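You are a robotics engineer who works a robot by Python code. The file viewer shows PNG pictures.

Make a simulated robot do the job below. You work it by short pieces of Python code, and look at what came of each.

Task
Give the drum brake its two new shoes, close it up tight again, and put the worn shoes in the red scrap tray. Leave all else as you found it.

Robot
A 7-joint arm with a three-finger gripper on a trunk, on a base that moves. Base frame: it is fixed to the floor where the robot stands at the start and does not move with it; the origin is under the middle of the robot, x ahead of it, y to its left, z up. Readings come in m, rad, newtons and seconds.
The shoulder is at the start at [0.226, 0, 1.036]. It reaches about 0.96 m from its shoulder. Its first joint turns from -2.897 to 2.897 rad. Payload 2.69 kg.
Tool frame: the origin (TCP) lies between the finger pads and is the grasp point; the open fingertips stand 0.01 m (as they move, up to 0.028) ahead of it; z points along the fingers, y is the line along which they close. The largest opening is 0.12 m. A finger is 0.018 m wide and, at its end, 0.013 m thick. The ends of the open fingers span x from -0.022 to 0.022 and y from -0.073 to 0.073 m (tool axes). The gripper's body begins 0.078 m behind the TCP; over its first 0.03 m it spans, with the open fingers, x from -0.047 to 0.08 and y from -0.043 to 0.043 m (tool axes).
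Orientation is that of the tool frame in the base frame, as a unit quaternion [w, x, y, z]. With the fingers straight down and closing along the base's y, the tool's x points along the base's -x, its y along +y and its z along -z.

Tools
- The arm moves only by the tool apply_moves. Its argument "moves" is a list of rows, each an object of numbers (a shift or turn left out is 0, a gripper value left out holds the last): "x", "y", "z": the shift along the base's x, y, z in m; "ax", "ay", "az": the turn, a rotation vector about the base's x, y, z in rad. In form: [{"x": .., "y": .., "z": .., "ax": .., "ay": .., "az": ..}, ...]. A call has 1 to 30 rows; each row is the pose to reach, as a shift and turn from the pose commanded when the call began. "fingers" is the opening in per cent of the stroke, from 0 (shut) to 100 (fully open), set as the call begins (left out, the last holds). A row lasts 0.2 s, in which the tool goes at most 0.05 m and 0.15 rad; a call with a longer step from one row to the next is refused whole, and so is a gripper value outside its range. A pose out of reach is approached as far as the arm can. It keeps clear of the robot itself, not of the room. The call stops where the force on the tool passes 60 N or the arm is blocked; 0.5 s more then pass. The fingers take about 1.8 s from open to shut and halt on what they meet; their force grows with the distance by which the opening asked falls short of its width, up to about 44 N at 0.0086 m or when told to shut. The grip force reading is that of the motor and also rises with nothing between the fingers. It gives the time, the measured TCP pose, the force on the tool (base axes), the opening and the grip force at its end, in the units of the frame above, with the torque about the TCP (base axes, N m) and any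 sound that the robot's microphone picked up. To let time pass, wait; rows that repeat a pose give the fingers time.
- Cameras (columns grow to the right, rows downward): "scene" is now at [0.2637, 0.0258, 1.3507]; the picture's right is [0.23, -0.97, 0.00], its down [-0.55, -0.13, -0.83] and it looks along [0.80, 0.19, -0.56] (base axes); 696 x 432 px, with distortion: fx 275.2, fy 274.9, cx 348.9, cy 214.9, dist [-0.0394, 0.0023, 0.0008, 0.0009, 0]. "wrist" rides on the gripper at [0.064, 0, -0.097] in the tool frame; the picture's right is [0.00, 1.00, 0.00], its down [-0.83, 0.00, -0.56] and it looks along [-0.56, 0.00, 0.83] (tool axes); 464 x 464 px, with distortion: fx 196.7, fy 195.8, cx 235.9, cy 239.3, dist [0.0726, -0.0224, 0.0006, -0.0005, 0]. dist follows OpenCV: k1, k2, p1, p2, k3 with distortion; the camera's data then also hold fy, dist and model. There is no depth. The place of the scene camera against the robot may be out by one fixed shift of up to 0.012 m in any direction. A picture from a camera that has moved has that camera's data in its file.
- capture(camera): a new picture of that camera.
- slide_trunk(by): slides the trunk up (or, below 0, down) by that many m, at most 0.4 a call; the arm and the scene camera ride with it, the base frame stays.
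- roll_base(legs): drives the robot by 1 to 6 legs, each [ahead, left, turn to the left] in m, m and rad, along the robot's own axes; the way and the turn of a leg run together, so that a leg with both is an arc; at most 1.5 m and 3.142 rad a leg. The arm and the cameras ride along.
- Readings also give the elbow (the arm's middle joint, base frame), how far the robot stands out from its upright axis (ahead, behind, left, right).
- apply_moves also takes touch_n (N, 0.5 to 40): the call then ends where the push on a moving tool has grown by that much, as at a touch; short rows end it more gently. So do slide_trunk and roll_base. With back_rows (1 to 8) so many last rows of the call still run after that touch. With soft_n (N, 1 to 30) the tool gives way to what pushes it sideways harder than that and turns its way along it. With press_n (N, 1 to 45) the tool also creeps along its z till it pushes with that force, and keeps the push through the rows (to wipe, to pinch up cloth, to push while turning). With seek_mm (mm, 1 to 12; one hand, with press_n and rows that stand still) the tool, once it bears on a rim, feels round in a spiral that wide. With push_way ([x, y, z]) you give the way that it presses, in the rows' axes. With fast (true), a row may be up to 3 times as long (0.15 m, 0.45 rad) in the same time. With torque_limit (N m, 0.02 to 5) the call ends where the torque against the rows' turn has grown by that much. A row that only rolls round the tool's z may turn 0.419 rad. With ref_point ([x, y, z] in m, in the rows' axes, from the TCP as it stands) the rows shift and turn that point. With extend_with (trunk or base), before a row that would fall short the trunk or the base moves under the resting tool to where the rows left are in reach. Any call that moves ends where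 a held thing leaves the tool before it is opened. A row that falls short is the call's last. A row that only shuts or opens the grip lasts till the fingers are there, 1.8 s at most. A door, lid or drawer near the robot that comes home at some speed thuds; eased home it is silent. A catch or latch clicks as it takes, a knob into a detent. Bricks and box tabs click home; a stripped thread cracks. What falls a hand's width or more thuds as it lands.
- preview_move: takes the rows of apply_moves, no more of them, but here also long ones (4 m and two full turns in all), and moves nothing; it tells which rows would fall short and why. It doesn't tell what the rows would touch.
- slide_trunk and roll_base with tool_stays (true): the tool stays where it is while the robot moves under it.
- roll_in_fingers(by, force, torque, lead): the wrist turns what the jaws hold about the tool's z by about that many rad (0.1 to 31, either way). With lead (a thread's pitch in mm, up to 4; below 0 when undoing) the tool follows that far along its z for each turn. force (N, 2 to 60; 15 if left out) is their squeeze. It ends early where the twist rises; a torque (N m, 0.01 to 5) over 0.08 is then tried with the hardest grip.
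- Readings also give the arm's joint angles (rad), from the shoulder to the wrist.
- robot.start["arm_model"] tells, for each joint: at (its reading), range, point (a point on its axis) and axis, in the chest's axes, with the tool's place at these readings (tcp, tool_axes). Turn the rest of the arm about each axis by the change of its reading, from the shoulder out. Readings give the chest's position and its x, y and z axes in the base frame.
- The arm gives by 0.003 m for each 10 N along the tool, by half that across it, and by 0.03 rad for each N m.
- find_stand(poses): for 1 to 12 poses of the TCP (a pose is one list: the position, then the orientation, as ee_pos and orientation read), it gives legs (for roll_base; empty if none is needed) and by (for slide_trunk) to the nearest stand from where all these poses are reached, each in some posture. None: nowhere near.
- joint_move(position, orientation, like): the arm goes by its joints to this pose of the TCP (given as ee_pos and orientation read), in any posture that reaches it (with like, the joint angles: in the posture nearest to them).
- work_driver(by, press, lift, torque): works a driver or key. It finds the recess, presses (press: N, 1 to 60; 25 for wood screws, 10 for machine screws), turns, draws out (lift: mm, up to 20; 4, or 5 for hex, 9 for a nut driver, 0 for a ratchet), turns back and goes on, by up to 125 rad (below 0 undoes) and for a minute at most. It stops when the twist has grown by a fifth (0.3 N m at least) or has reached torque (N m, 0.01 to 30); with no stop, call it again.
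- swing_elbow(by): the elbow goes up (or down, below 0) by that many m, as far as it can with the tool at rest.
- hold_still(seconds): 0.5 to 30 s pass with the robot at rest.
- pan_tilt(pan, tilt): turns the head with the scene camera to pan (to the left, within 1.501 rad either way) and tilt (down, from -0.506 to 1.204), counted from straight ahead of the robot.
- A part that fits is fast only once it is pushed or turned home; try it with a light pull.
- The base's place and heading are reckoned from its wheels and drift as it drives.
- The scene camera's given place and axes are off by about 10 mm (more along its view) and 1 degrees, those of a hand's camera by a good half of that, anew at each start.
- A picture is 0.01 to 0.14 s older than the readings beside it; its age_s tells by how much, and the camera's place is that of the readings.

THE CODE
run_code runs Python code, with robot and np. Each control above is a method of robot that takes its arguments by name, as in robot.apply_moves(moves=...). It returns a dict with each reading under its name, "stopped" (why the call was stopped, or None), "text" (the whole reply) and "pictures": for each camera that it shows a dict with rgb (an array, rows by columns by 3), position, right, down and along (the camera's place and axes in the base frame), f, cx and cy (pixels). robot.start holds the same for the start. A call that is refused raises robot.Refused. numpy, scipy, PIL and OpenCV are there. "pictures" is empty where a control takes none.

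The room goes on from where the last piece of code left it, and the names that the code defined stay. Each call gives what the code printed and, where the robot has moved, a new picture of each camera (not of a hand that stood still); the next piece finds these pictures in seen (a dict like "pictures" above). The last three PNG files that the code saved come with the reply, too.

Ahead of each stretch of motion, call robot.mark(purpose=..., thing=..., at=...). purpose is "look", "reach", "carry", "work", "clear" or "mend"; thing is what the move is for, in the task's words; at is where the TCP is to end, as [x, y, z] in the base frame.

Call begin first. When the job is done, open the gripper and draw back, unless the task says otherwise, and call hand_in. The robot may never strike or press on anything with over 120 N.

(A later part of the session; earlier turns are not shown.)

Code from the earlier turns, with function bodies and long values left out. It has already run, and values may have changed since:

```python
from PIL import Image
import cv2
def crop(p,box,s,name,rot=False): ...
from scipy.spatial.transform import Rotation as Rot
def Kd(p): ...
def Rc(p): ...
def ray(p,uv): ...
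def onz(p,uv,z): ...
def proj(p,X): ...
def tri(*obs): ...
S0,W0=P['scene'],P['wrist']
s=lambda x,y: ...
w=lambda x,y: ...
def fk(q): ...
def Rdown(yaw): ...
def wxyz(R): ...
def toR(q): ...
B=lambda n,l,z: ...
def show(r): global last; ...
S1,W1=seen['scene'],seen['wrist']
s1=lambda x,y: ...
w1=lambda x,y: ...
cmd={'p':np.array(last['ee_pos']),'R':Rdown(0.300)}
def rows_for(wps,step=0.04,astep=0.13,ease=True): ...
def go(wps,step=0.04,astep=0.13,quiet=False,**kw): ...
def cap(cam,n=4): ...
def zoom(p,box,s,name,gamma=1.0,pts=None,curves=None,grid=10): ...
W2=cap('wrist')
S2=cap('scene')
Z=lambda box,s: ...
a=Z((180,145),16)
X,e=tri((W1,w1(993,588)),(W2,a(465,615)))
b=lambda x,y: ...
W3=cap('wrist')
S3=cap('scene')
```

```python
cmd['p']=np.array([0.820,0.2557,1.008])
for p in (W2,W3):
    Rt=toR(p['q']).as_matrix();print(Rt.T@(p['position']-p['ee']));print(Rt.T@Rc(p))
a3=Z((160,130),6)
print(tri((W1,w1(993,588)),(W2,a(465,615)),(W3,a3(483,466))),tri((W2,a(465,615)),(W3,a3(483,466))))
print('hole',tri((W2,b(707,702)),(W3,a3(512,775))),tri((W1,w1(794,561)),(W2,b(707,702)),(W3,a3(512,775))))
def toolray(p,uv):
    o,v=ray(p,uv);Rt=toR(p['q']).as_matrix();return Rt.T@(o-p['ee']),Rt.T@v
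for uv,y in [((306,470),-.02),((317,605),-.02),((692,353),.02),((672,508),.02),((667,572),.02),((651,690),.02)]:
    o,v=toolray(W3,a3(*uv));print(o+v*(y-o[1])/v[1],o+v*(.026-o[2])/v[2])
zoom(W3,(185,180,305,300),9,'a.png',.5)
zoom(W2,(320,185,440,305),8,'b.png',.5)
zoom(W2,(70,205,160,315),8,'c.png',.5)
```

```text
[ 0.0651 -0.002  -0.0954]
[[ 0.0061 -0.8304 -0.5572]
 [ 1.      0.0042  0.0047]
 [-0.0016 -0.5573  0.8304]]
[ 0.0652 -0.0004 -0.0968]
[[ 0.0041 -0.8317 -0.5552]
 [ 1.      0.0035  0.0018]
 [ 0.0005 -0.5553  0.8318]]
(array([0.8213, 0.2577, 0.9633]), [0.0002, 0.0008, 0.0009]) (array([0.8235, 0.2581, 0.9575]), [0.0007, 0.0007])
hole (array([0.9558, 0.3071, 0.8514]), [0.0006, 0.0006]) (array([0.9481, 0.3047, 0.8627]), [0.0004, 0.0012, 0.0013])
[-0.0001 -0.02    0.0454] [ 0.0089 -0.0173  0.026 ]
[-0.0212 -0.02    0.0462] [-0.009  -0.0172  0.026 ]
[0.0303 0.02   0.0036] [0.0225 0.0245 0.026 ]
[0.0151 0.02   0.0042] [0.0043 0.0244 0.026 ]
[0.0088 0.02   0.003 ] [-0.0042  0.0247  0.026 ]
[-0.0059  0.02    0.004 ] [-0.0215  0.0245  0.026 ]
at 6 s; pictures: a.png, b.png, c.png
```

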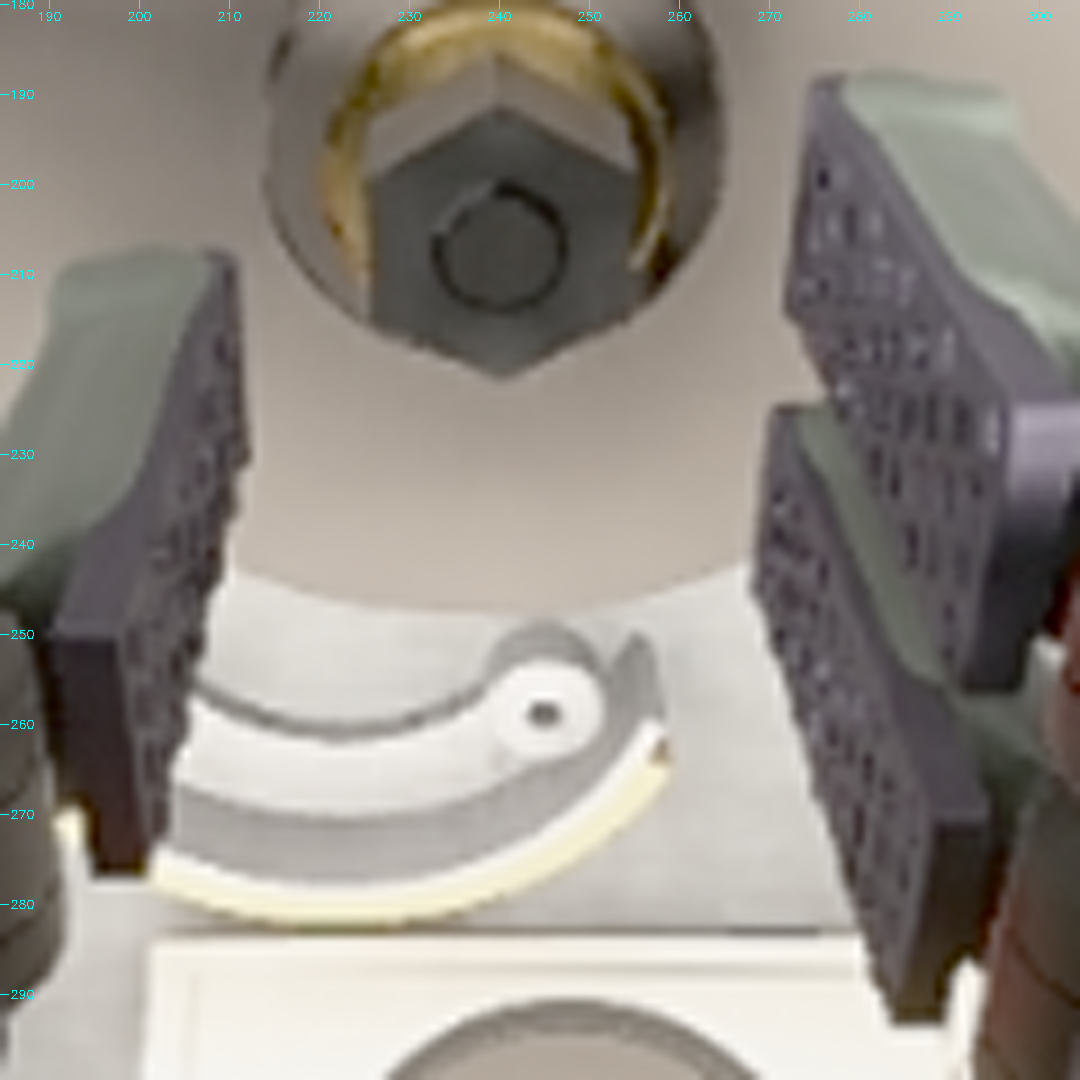

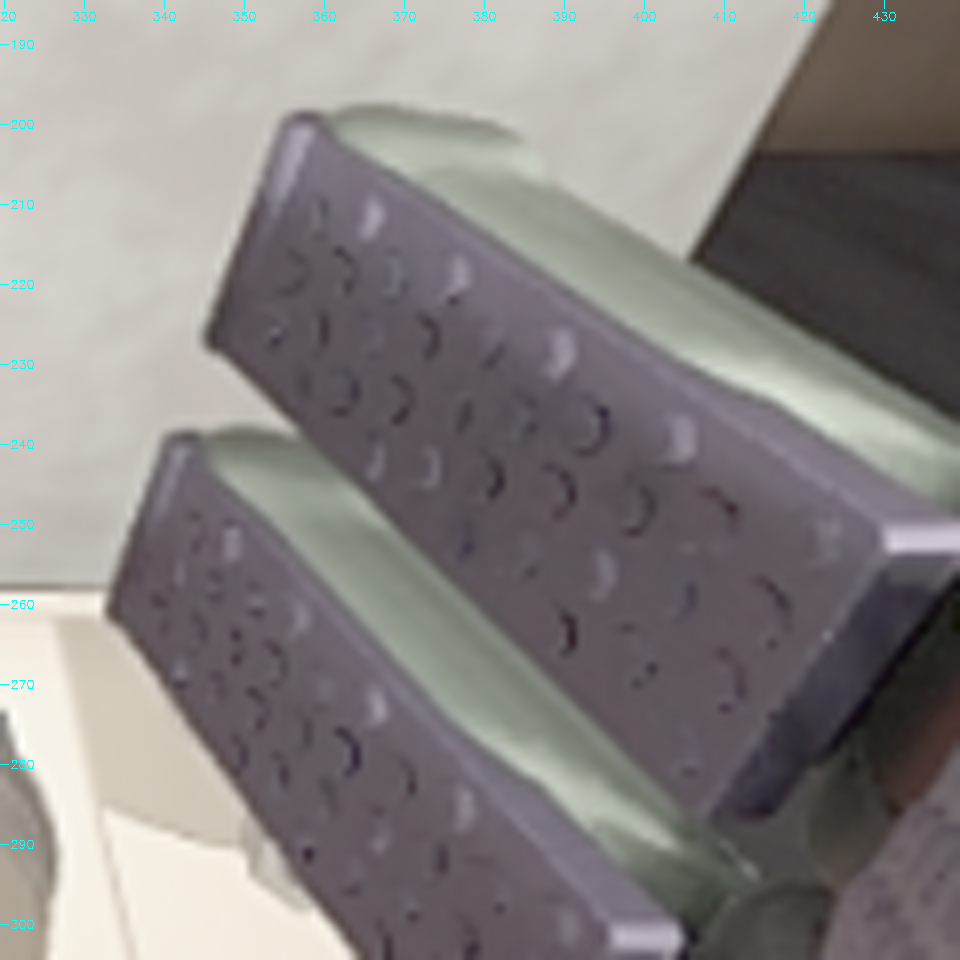

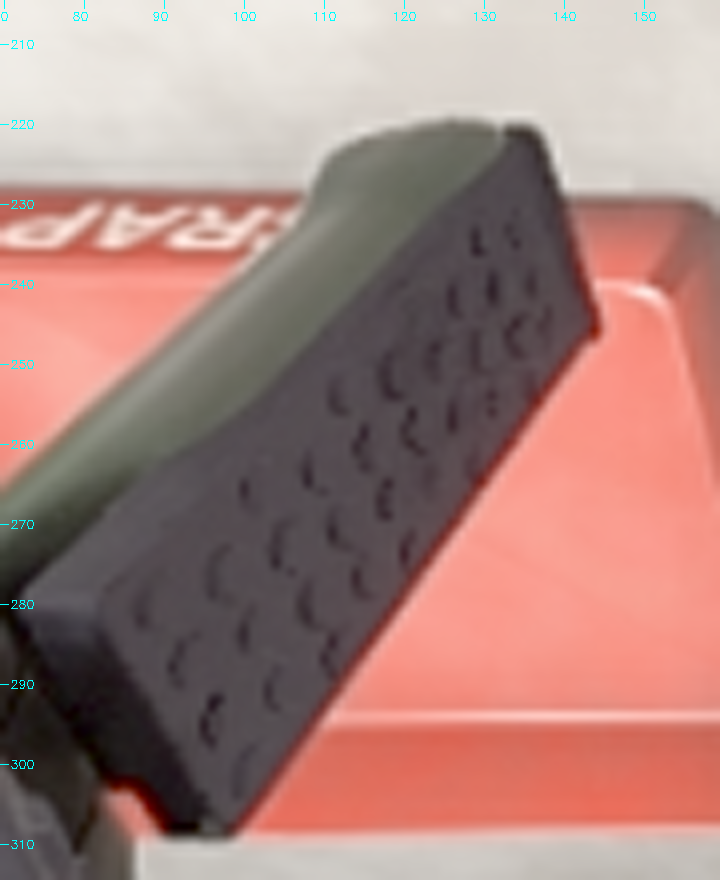

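```python
from scipy.optimize import least_squares
c=robot.capture(camera='wrist');print([k for k in c], c['text'])
p=robot.start['pictures']['wrist'];Rt=toR(robot.start['orientation']).as_matrix();print(Rt.T@(p['position']-robot.start['ee_pos']));print(Rt.T@Rc(p))
```

```text
['stopped', 'text', 'taken', 'pictures'] taken
[ 0.0641 -0.0015 -0.0965]
[[ 0.0026 -0.831  -0.5562]
 [ 1.      0.0025  0.0009]
 [ 0.0007 -0.5562  0.8311]]
at 6 s; pictures: none, as the robot has not moved
```

```python
t0=np.array([0.0643,-0.0005,-0.0968]);R0=Rot.from_matrix(np.array([[0,-0.831,-0.5562],[1,0,0],[0,-0.5562,0.831]]))
za=Z((185,180),9);zb=Z((320,185),8);zc=Z((70,205),8)
# (uv, x, side, gap, root?)
FO=[(za(238,252),.009,-1,.04,0),(za(251,462),-.009,-1,.04,0),(za(812,76),.022,1,.04,0),(za(783,312),.004,1,.04,0),(za(772,407),-.004,1,.04,0),(za(751,587),-.022,1,.04,0),
(za(117,637),.009,-1,.04,1),(za(143,878),-.009,-1,.04,1),(za(1008,412),.022,1,.04,1),(za(965,692),.004,1,.04,1),(za(930,815),-.004,1,.04,1),(za(895,1022),-.022,1,.04,1),
(zb(287,113),.022,1,.12,0),(zb(203,342),.004,1,.12,0),(zb(168,432),-.004,1,.12,0),(zb(104,612),-.022,1,.12,0),(zc(540,124),.009,-1,.12,0),(zc(602,333),-.009,-1,.12,0),
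(zb(885,535),.022,1,.12,1),(zb(705,820),.004,1,.12,1),(zb(610,930),-.004,1,.12,1),(zc(95,605),.009,-1,.12,1),(zc(232,838),-.009,-1,.12,1)]
def camproj(Xc):
    K,d=Kd(W3);return cv2.projectPoints(np.atleast_2d(Xc).astype(float),np.zeros(3),np.zeros(3),K,d)[0].reshape(-1,2)
def fres(x):
    t=t0+x[:3];R=Rot.from_rotvec(x[3:6])*R0;out=[]
    for uv,fx,sd,g,root in FO:
        z=(x[6] if g<.1 else .01)-root*x[7]
        X=np.array([fx,sd*(g/2+x[8]+root*x[9]),z]);out+=list((camproj(R.inv().apply(X-t))[0]-uv)/(0.4 if not root else 1.2))
    return np.r_[out,x[:3]/.004,x[3:6]/.008,(x[6]-.027)/.002,x[8]/.001,x[9]/.001]
so=least_squares(fres,np.r_[np.zeros(6),.026,.04,0,0],x_scale=.001);print(so.x,np.sqrt(np.diag(np.linalg.inv(so.jac.T@so.jac))));print(so.fun.round(1))
CAL=so.x[:6].copy()
def toolpose(p):
    Rt=Rot.from_matrix(Rc(p))*R0.inv();return np.array(p['position'])-Rt.apply(t0),Rt
def fix(p,c=None):
    c=CAL if c is None else c
    e,Rt=toolpose(p);q=dict(p);M=(Rt*Rot.from_rotvec(c[3:6])*R0).as_matrix()
    q['position']=e+Rt.apply(t0+c[:3]);q['right'],q['down'],q['along']=M.T;return q
print(tri((fix(W1),w1(993,588)),(fix(W2),a(465,615)),(fix(W3),a3(483,466))))
print(toolpose(W3)[0],toolpose(W2)[0],toolpose(W1)[0])
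```

```text
[-0.0004 -0.0044  0.0052 -0.0086 -0.0013 -0.002   0.0282  0.0463  0.0004
  0.0016] [0.0004 0.0005 0.0005 0.0031 0.0047 0.0023 0.0003 0.0004 0.0002 0.0002]
[-1.1 -0.3 -0.2 -0.5 -0.1  0.   0.2 -0.3  0.2 -0.9  0.   1.3 -0.2 -0.7
  0.4  0.3  0.5 -0.4 -1.1  0.9  0.1 -0.2 -0.6  0.9  0.2 -0.2 -0.4  0.3
  0.2  0.3 -0.1  0.1  0.1  1.1  1.1 -0.7  0.9 -0.7 -1.6  0.2  0.6 -0.1
 -0.5 -0.6  0.5  0.5 -0.1 -1.1  1.3 -1.1 -0.2 -0.3  0.6  0.4  1.6]
(array([0.8236, 0.2557, 0.9559]), [0.0004, 0.0007, 0.0011])
[0.8208 0.2548 1.0084] [0.8017 0.2859 1.1007] [0.5724 0.3829 1.1001]
at 6 s; pictures: none, as the robot has not moved
```

```python
F1,F2,F3=fix(W1),fix(W2),fix(W3)
for z in (0.952,0.956):
    H=np.array([onz(F3,za(*uv),z) for uv in [(499,108),(637,178),(634,316),(503,382),(372,320),(368,185)]]);c=H.mean(0);d=H-c
    print(c,np.hypot(d[:,0],d[:,1])*np.sqrt(3),np.degrees(np.arctan2(d[:,1],d[:,0]))%60)
def circ(c,r,n=60): t=np.linspace(0,2*np.pi,n);return np.c_[c[0]+r*np.cos(t),c[1]+r*np.sin(t),np.full(n,c[2])]
def hexa(c,af,yaw):
    v=[np.array(c)+af/np.sqrt(3)*np.array([np.cos(yaw+i*np.pi/3),np.sin(yaw+i*np.pi/3),0]) for i in range(7)]
    return np.concatenate([np.linspace(v[i],v[i+1],8) for i in range(6)])
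cx,cy=0.8236,0.2557
cs=[hexa([cx,cy,.956],.024,.267),hexa([cx,cy,.940],.024,.267),circ([cx,cy,.940],.016),circ([cx,cy,.933],.016),circ([cx,cy,.933],.022),circ([cx,cy,.913],.022),circ([cx,cy,.913],.07,150)]
zoom(F1,(105,225,195,315),11,'a.png',.7,curves=[proj(F1,c) for c in cs])
zoom(F3,(155,80,325,255),6,'b.png',.7,curves=[proj(F3,c) for c in cs])
F0=fix(W0);zoom(F0,(190,290,270,370),12,'c.png',.7,curves=[proj(F0,c) for c in cs])
```

```text
[0.8244 0.2559 0.952 ] [0.0233 0.0238 0.0241 0.0233 0.0239 0.0235] [17.7518 16.5072 17.8828 16.9386 15.6607 17.6078]
[0.8227 0.2553 0.956 ] [0.0227 0.0232 0.0235 0.0227 0.0233 0.0229] [17.7518 16.5072 17.8828 16.9386 15.6607 17.6078]
at 6 s; pictures: a.png, b.png, c.png
```

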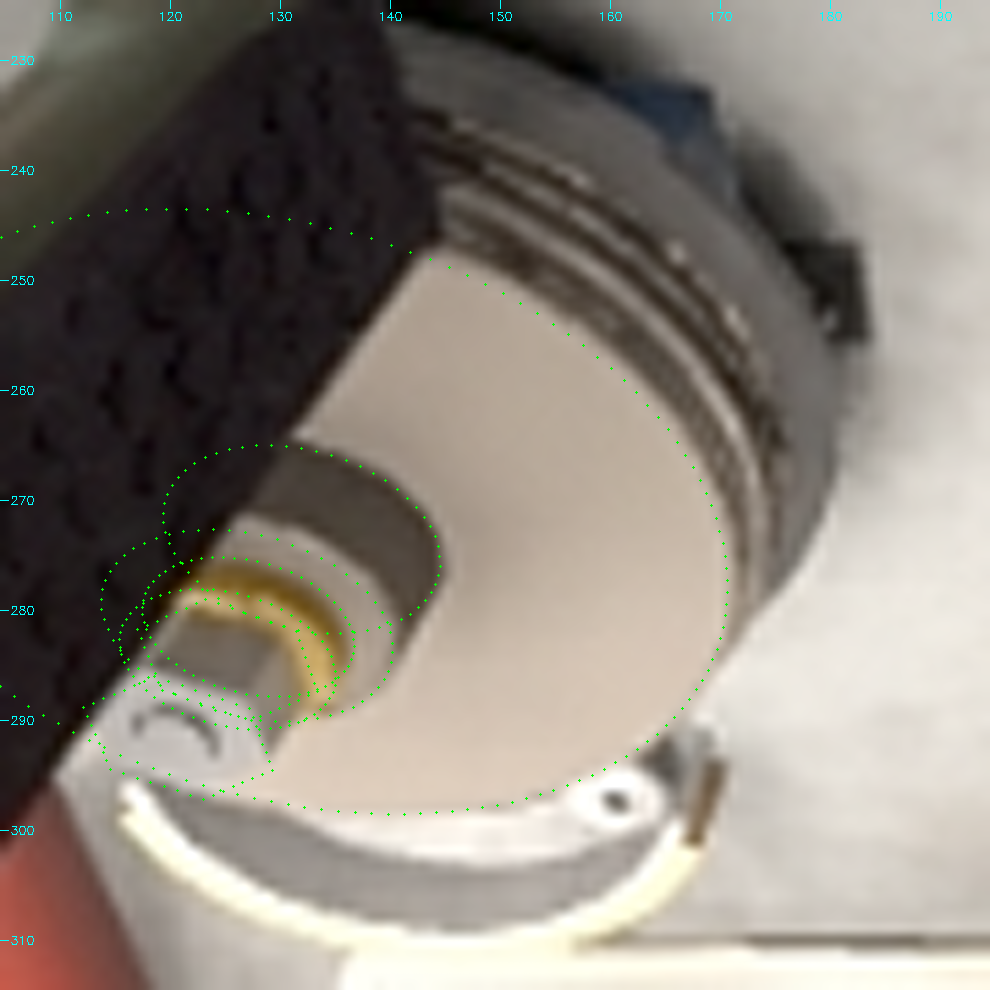

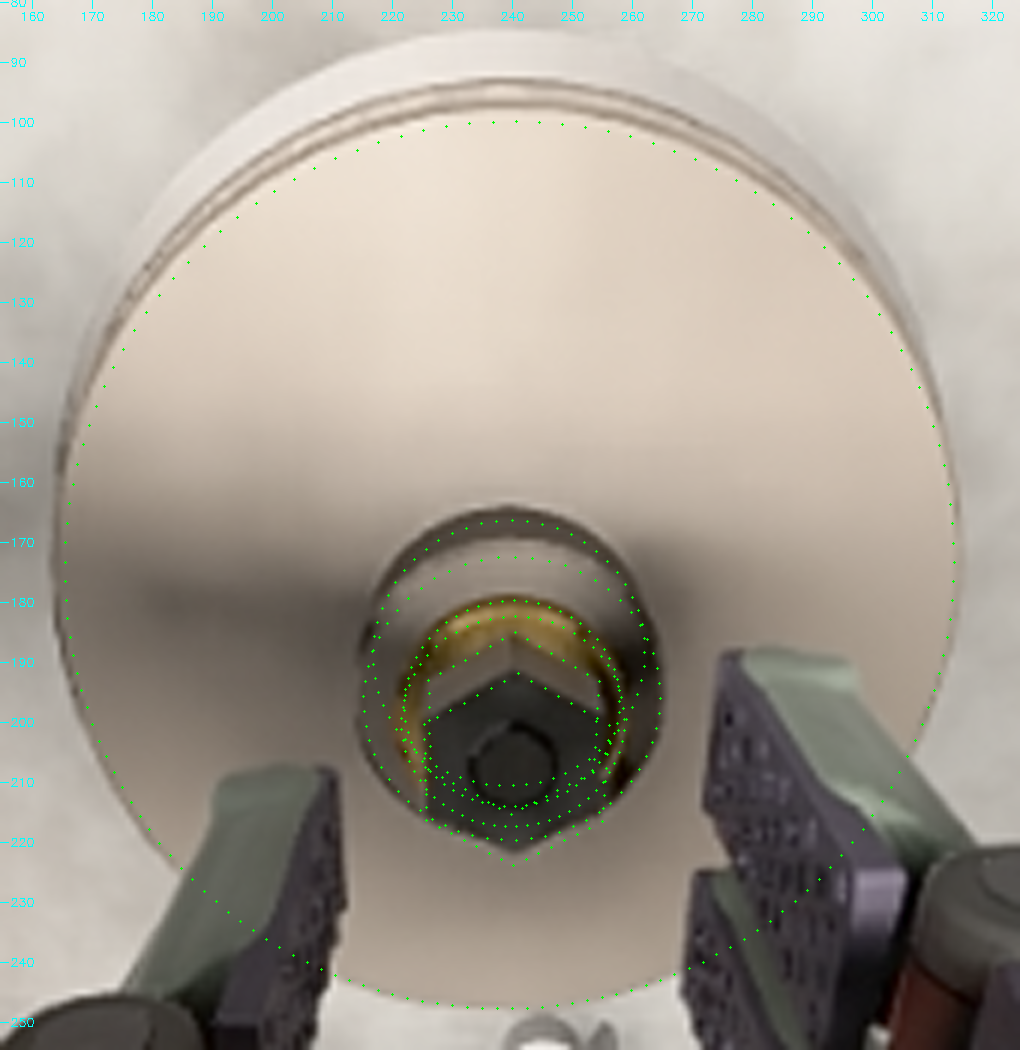

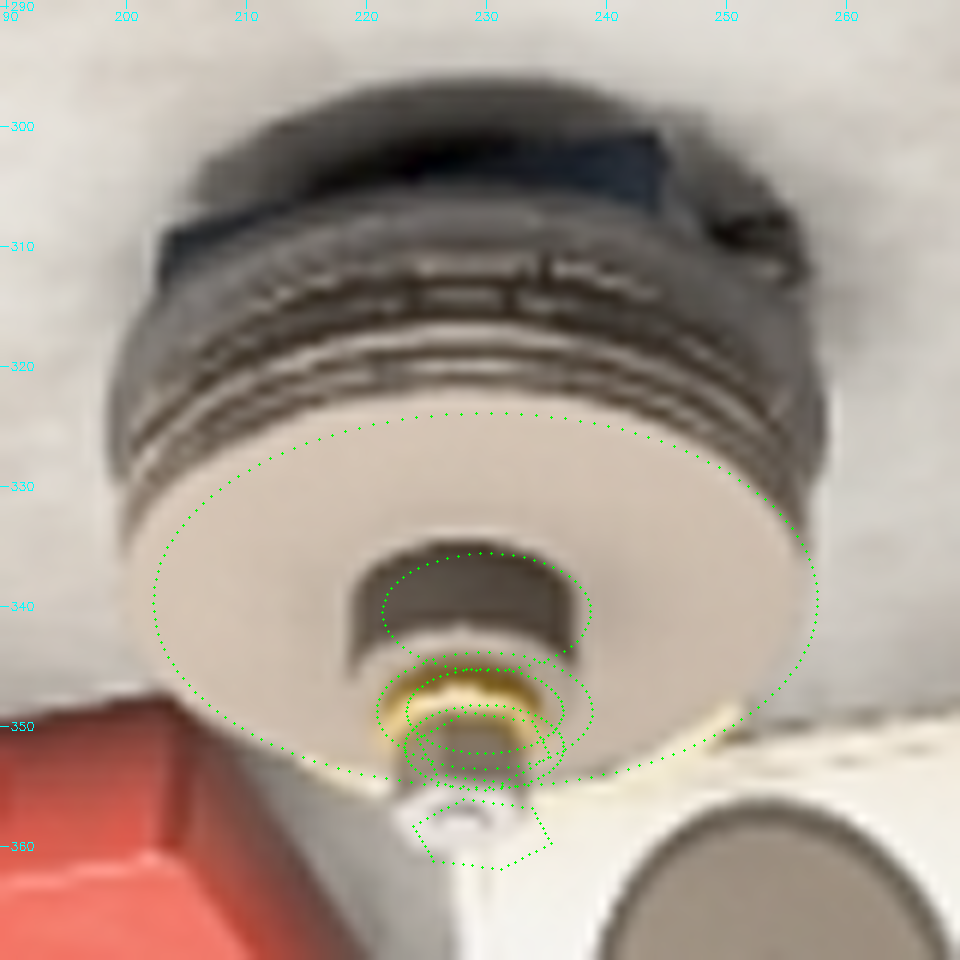

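```python
robot.mark(purpose='reach',thing='hub nut of the drum brake',at=[0.8228,0.2557,0.9705])
r=go([([0.8228,0.2557,0.9705],Rdown(0.297))],step=0.015,touch_n=8)
W4=cap('wrist');F4=fix(W4)
print(toolpose(W4)[0])
cx,cy=0.823,0.2555
cs=[hexa([cx,cy,.955],.0235,.297),hexa([cx,cy,.939],.0235,.297)]
zoom(F4,(185,175,305,295),9,'a.png',.5,curves=[proj(F4,c) for c in cs])
S4=cap('scene');zoom(S4,(325,250,410,335),11,'c.png',.6)
```

```text
{'stopped': None, 'ee_pos': [0.8236, 0.257, 0.9706], 'orientation': [-0.001, -0.148, 0.989, -0.002], 'contact_force': [-0.5, -0.3, 0.5], 'moment': [0.03, 0.05, -0.02], 'finger_gap': 0.0399, 'gripper_force': 0.1, 'joint angles': [0.92, 1.81, -1.208, 2.129, -1.168, 1.742, -1.847], 'elbow': [0.8003, -0.0939, 1.1329], 'trunk travel left (down, up)': [-0.613, 0.0]}
   ["joints allow a turn about the tool's z of: [4.887, -1.222]"]
  err [0.0008 0.0013 0.0001] [-0.0043  0.0014  0.0001]
[0.8242 0.2556 0.9716]
at 8 s; pictures: scene, wrist, a.png, c.png
```

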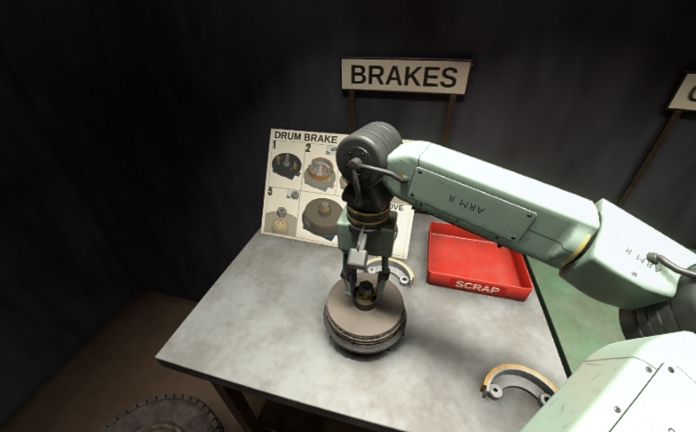

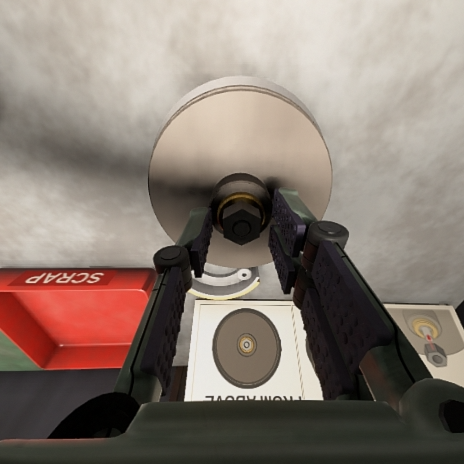

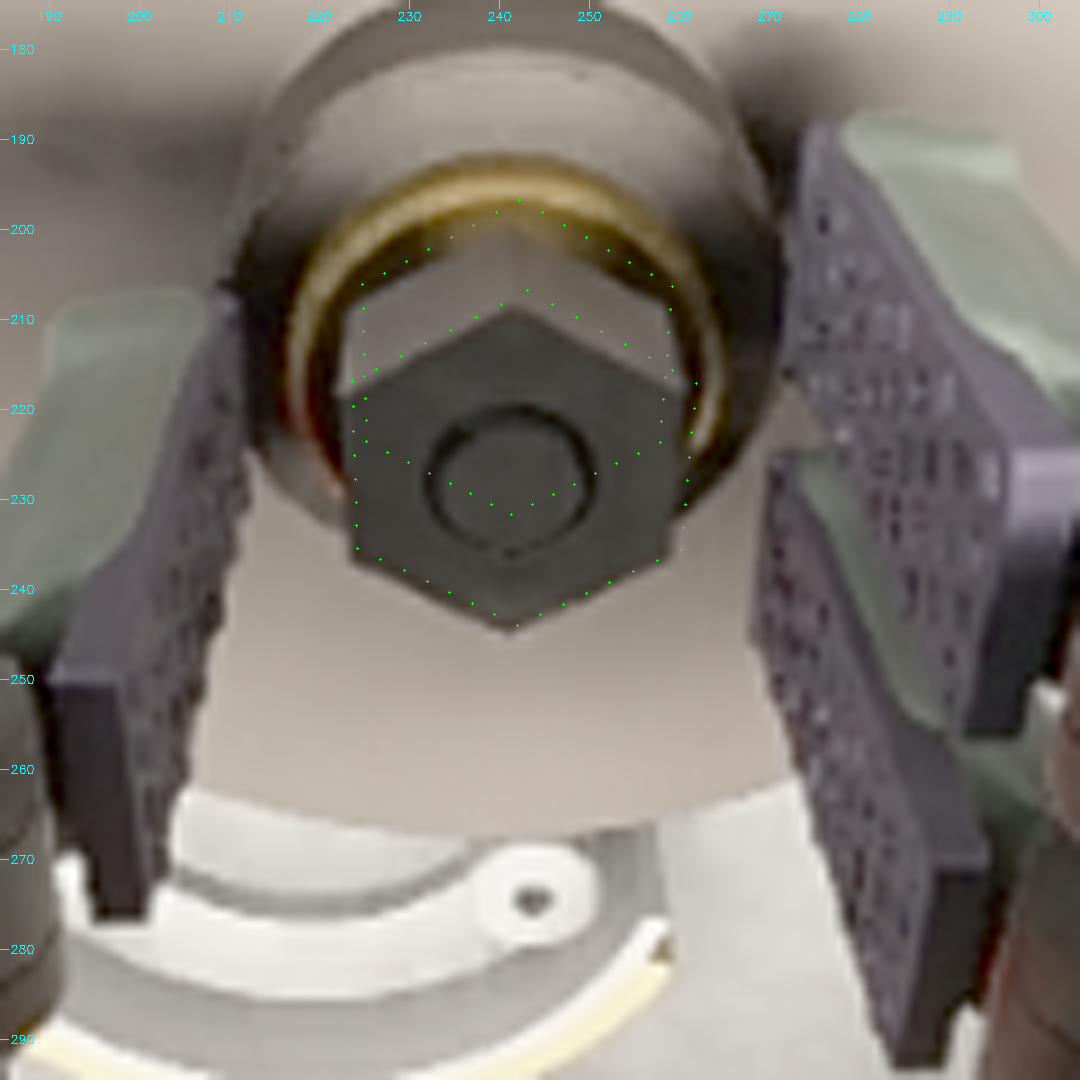

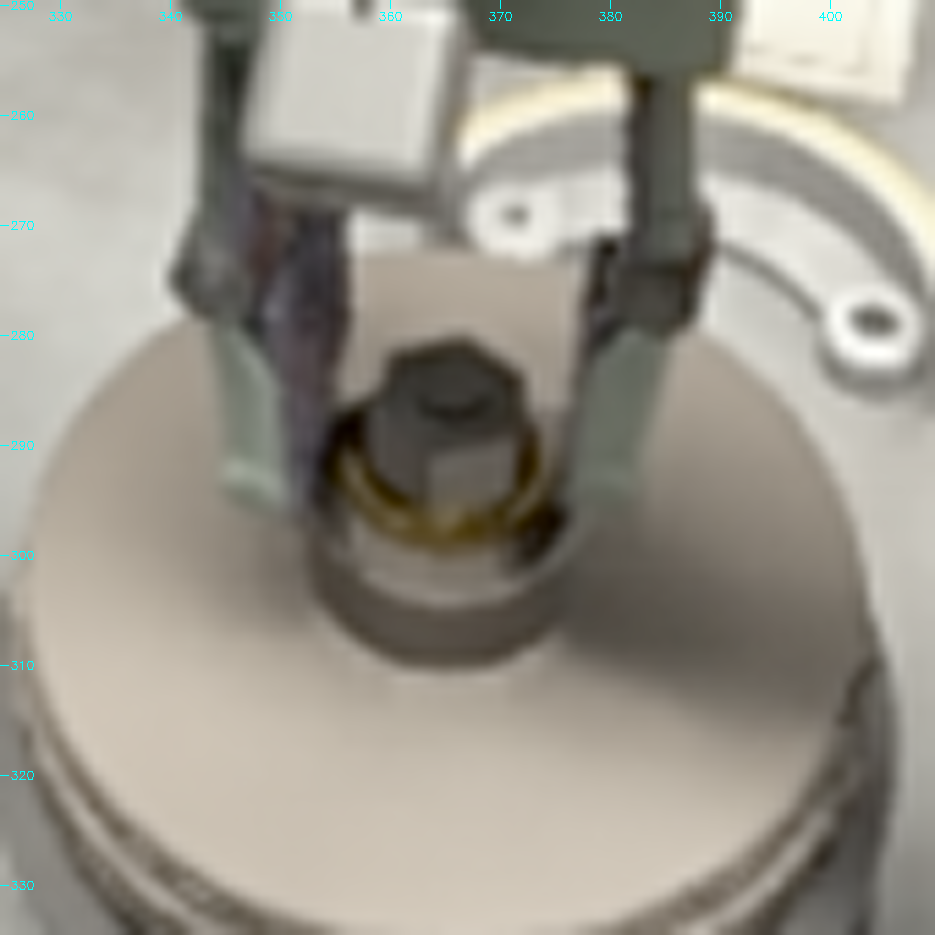

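```python
W4['cmd']=(cmd['p'].copy(),cmd['R'])
robot.mark(purpose='work',thing='hub nut of the drum brake',at=[0.8228,0.2557,0.9725])
r=robot.roll_in_fingers(by=-6.28,force=25,torque=2.0,lead=-2.0);show(r)
W5=cap('wrist');F5=fix(W5);print(toolpose(W5)[0])
zoom(F5,(185,175,305,295),9,'a.png',.5)
S5=cap('scene');zoom(S5,(325,250,410,335),11,'c.png',.6)
```

```text
{'stopped': None, 'ee_pos': [0.8246, 0.2565, 0.9737], 'orientation': [0.003, -0.057, 0.998, 0.0], 'contact_force': [-1.2, 1.1, -0.1], 'moment': [0.01, 0.02, 0.0], 'finger_gap': 0.0373, 'gripper_force': 0.1, 'joint angles': [0.869, 1.686, -1.14, 2.133, -1.239, 1.866, -1.614], 'elbow': [0.8141, -0.0856, 1.0949], 'trunk travel left (down, up)': [-0.615, -0.002]}
   ['mean force: [-0.39, -0.13, -1.09]', 'fingers rolled: -6.283', 'strokes: 3']
[0.8242 0.256  0.9742]
at 30 s; pictures: scene, wrist, a.png, c.png
```

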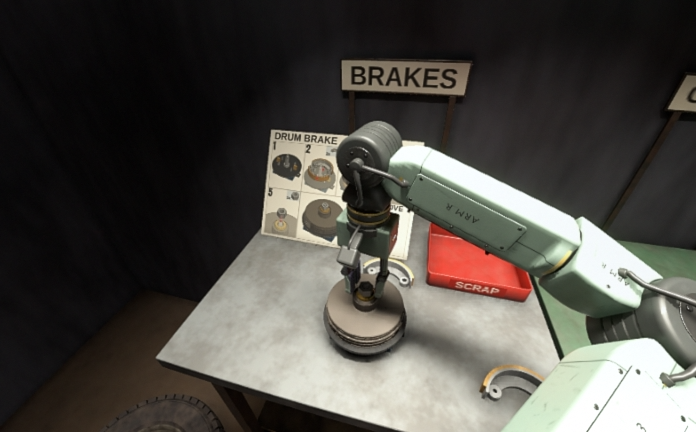

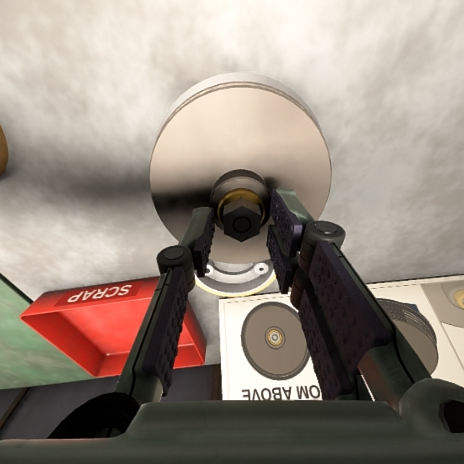

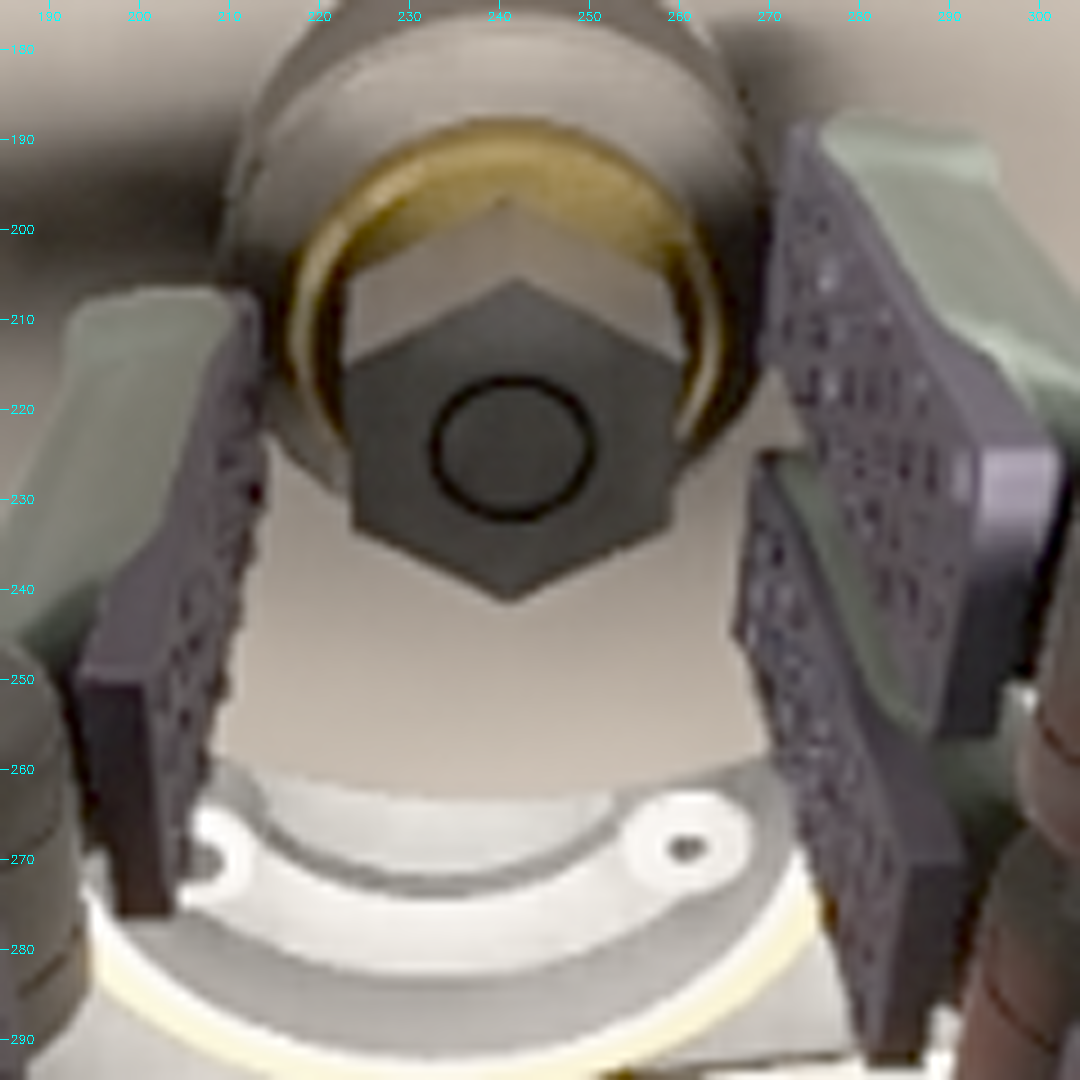

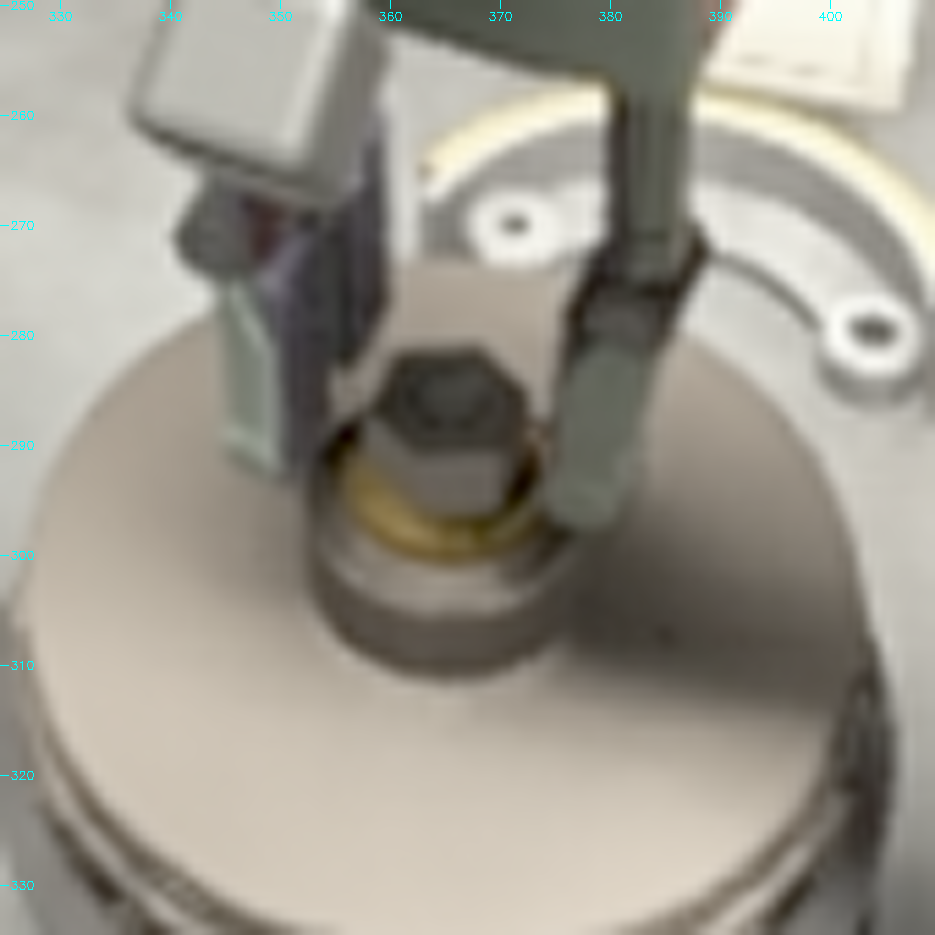

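```python
def toolcam(p=None):
    q=dict(W3 if p is None else p);M=(Rot.from_rotvec(CAL[3:6])*R0).as_matrix();q['position']=t0+CAL[:3];q['right'],q['down'],q['along']=M.T;return q
TC=toolcam()
def fithex(uvs,af=.0235):
    def f(x):
        V=[x[:3]+af/np.sqrt(3)*np.array([np.cos(x[3]+i*np.pi/3),np.sin(x[3]+i*np.pi/3),0]) for i in range(6)]
        return (proj(TC,V)-np.array(uvs)).ravel()
    s_=least_squares(f,[0,0,.015,0]);return s_.x,np.abs(s_.fun).max()
for af in (.023,.024):
  print(fithex([za(*u) for u in [(514,305),(688,393),(672,560),(510,634),(349,558),(338,398)]],af))
  print(fithex([za(*u) for u in [(517,276),(688,368),(672,528),(508,605),(350,525),(343,365)]],af))
print(r['text'])
```

```text
(array([-0.0003, -0.0004,  0.0113, -0.005 ]), np.float64(0.2681109739494616))
(array([ 0.0006, -0.0003,  0.0138,  0.0087]), np.float64(0.361534415318971))
(array([-0.0031, -0.0002,  0.0157, -0.005 ]), np.float64(0.26811097643383164))
(array([-0.0022, -0.0001,  0.0184,  0.0087]), np.float64(0.3615344177933366))
time: 29.9
ee_pos: [0.8246, 0.2565, 0.9737]
orientation: [0.003, -0.057, 0.998, 0.0]
contact_force: [-1.2, 1.1, -0.1]
mean force: [-0.39, -0.13, -1.09]
moment: [0.01, 0.02, 0.0]
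finger_gap: 0.0373
gripper_force: 0.1
joint angles: [0.869, 1.686, -1.14, 2.133, -1.239, 1.866, -1.614]
elbow: [0.8141, -0.0856, 1.0949]
trunk travel left (down, up): [-0.615, -0.002]
robot x, y, heading: [0.2758, 0.0139, 0.3]
stands out: [0.641, 0.306, 0.306, 0.321]
chest position: [0.402, 0.047, 1.0398]
chest axes: [[0.9543, 0.2988, -0.0001], [-0.2988, 0.9543, 0.0], [0.0001, 0.0, 1.0]]
head pan, tilt: [0.234, 0.6]
fingers rolled: -6.283
strokes: 3
at 30 s; pictures: none, as the robot has not moved
```

```python
robot.mark(purpose='work',thing='hub nut of the drum brake',at=[0.8235,0.256,0.982])
r=robot.roll_in_fingers(by=-25,force=20,torque=1.0,lead=-1.75);show(r)
W6=cap('wrist');F6=fix(W6);print(toolpose(W6)[0])
zoom(F6,(185,175,305,295),9,'a.png',.5)
S6=cap('scene');zoom(S6,(325,250,410,335),11,'c.png',.6)
```

```text
{'stopped': 'it has come off its thread and is still held', 'ee_pos': [0.8249, 0.2565, 0.9898], 'orientation': [0.006, -0.55, 0.835, 0.004], 'contact_force': [0.5, 0.2, -1.6], 'moment': [0.04, 0.01, -0.01], 'finger_gap': 0.0241, 'gripper_force': 43.9, 'joint angles': [0.876, 1.719, -1.107, 2.11, -1.197, 1.868, -2.674], 'elbow': [0.8119, -0.0868, 1.1037], 'trunk travel left (down, up)': [-0.611, 0.002]}
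   ['fingers rolled: -19.897', 'strokes: 7', 'stopped: it has come off its thread and is still held']
[0.8241 0.2556 0.9894]
at 88 s; pictures: scene, wrist, a.png, c.png
```

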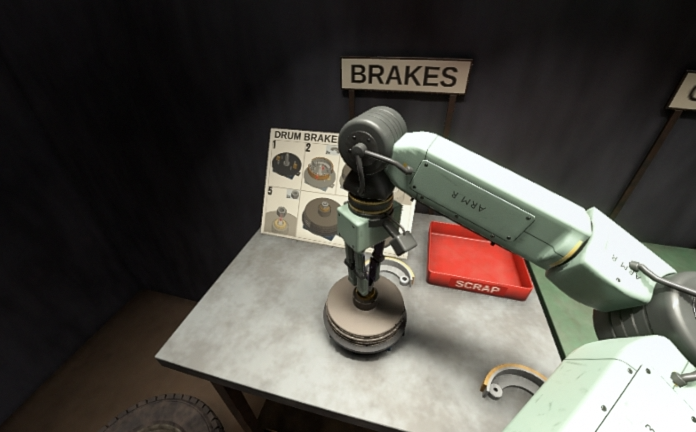

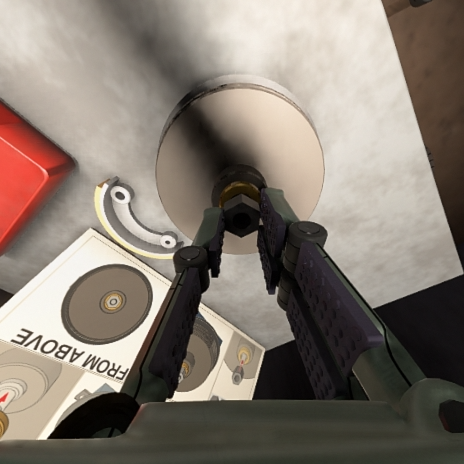

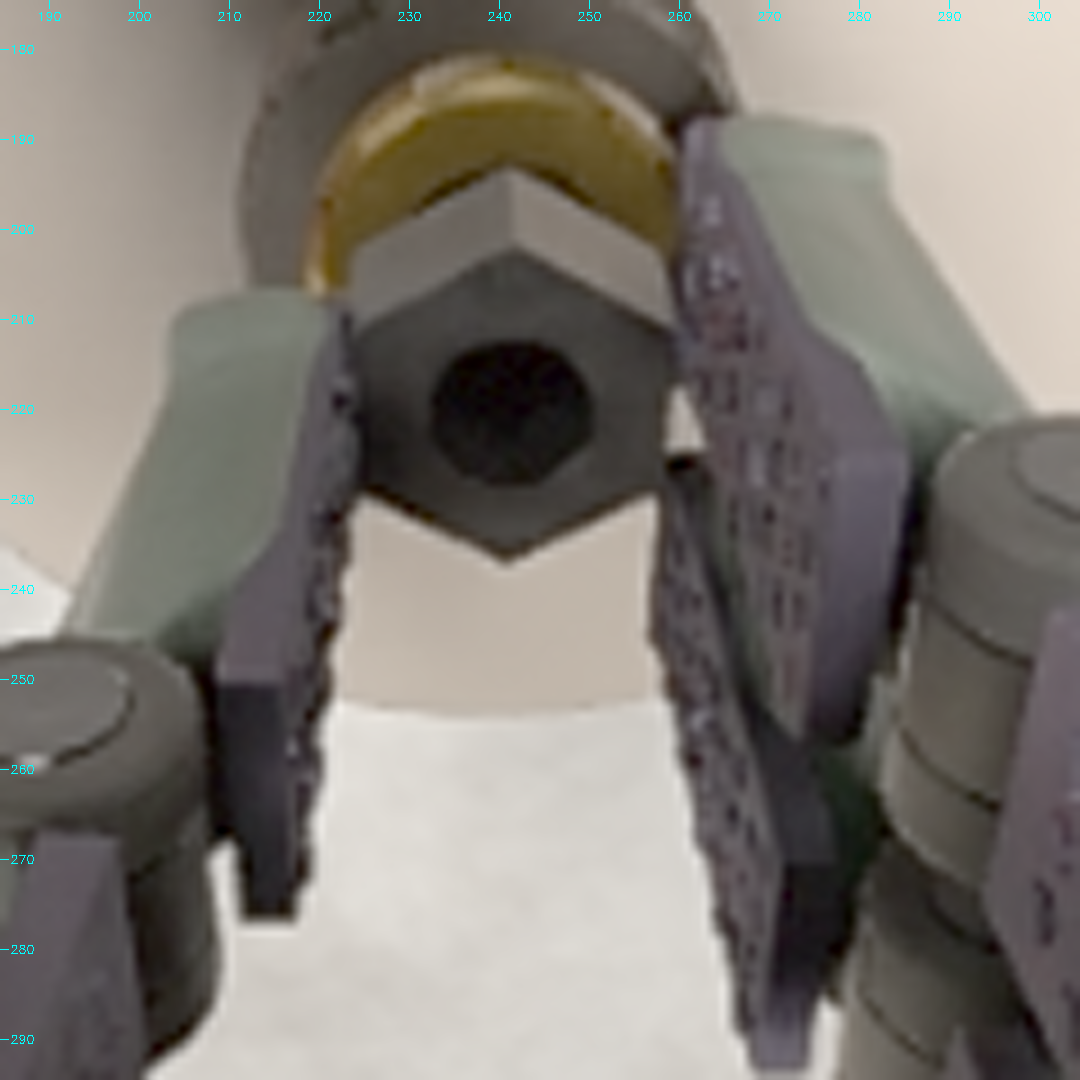

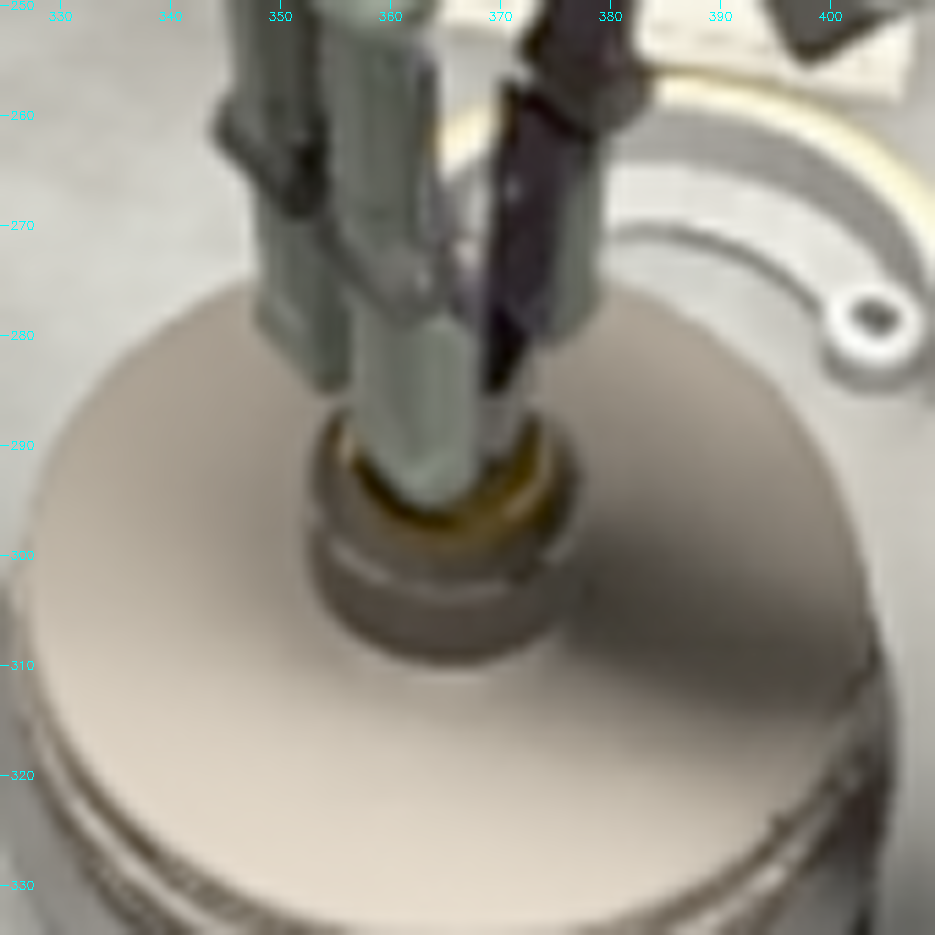

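```python
print(fithex([za(*u) for u in [(513,245),(680,335),(665,492),(507,565),(352,492),(345,335)]],.024))
def resync(r=None):
    r=r or last;cmd['p']=np.array(r['ee_pos']);cmd['R']=toR(r['orientation'])
e6,R6=toolpose(W6);cmd['p']=(e6+np.array(last['ee_pos']))/2;cmd['R']=Rot.concatenate([R6,toR(last['orientation'])]).mean()
print((cmd['R']*Rdown(0).inv()).as_euler('xyz'))
NUTP=B(0.885,-0.155,0);p0=cmd['p'].copy()
up=lambda p,z:np.array([p[0],p[1],z])
robot.mark(purpose='carry',thing='hub nut of the drum brake',at=list(up(NUTP,0.884)))
r=go([(up(p0,1.02),None),(up(p0+(NUTP-p0)*.75,1.0),Rdown(.45)),(up(NUTP,0.94),Rdown(.3)),(up(NUTP,0.905),None)],step=.03)
W7=cap('wrist');F7=fix(W7);S7=cap('scene')
zoom(F7,(185,175,305,295),9,'a.png',.5)
zoom(S7,(325,250,410,335),11,'c.png',.8)
```

```text
(array([-0.0022, -0.0001,  0.0235,  0.0014]), np.float64(0.2865247662153365))
[-0.0015 -0.0142  1.1664]
{'stopped': None, 'ee_pos': [0.8919, 0.1116, 0.906], 'orientation': [0.001, -0.149, 0.989, 0.001], 'contact_force': [0.2, 0.0, -0.2], 'moment': [0.01, 0.0, -0.01], 'finger_gap': 0.0241, 'gripper_force': 44.0, 'joint angles': [1.311, 1.756, -1.372, 2.131, -1.307, 1.637, -2.29], 'elbow': [0.7147, -0.2049, 1.1062], 'trunk travel left (down, up)': [-0.611, 0.002]}
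   ["joints allow a turn about the tool's z of: [2.094, -0.698]"]
  err [ 0.0005 -0.001   0.001 ] [ 0.0023 -0.0017 -0.0009]
at 91 s; pictures: scene, wrist, a.png, c.png
```

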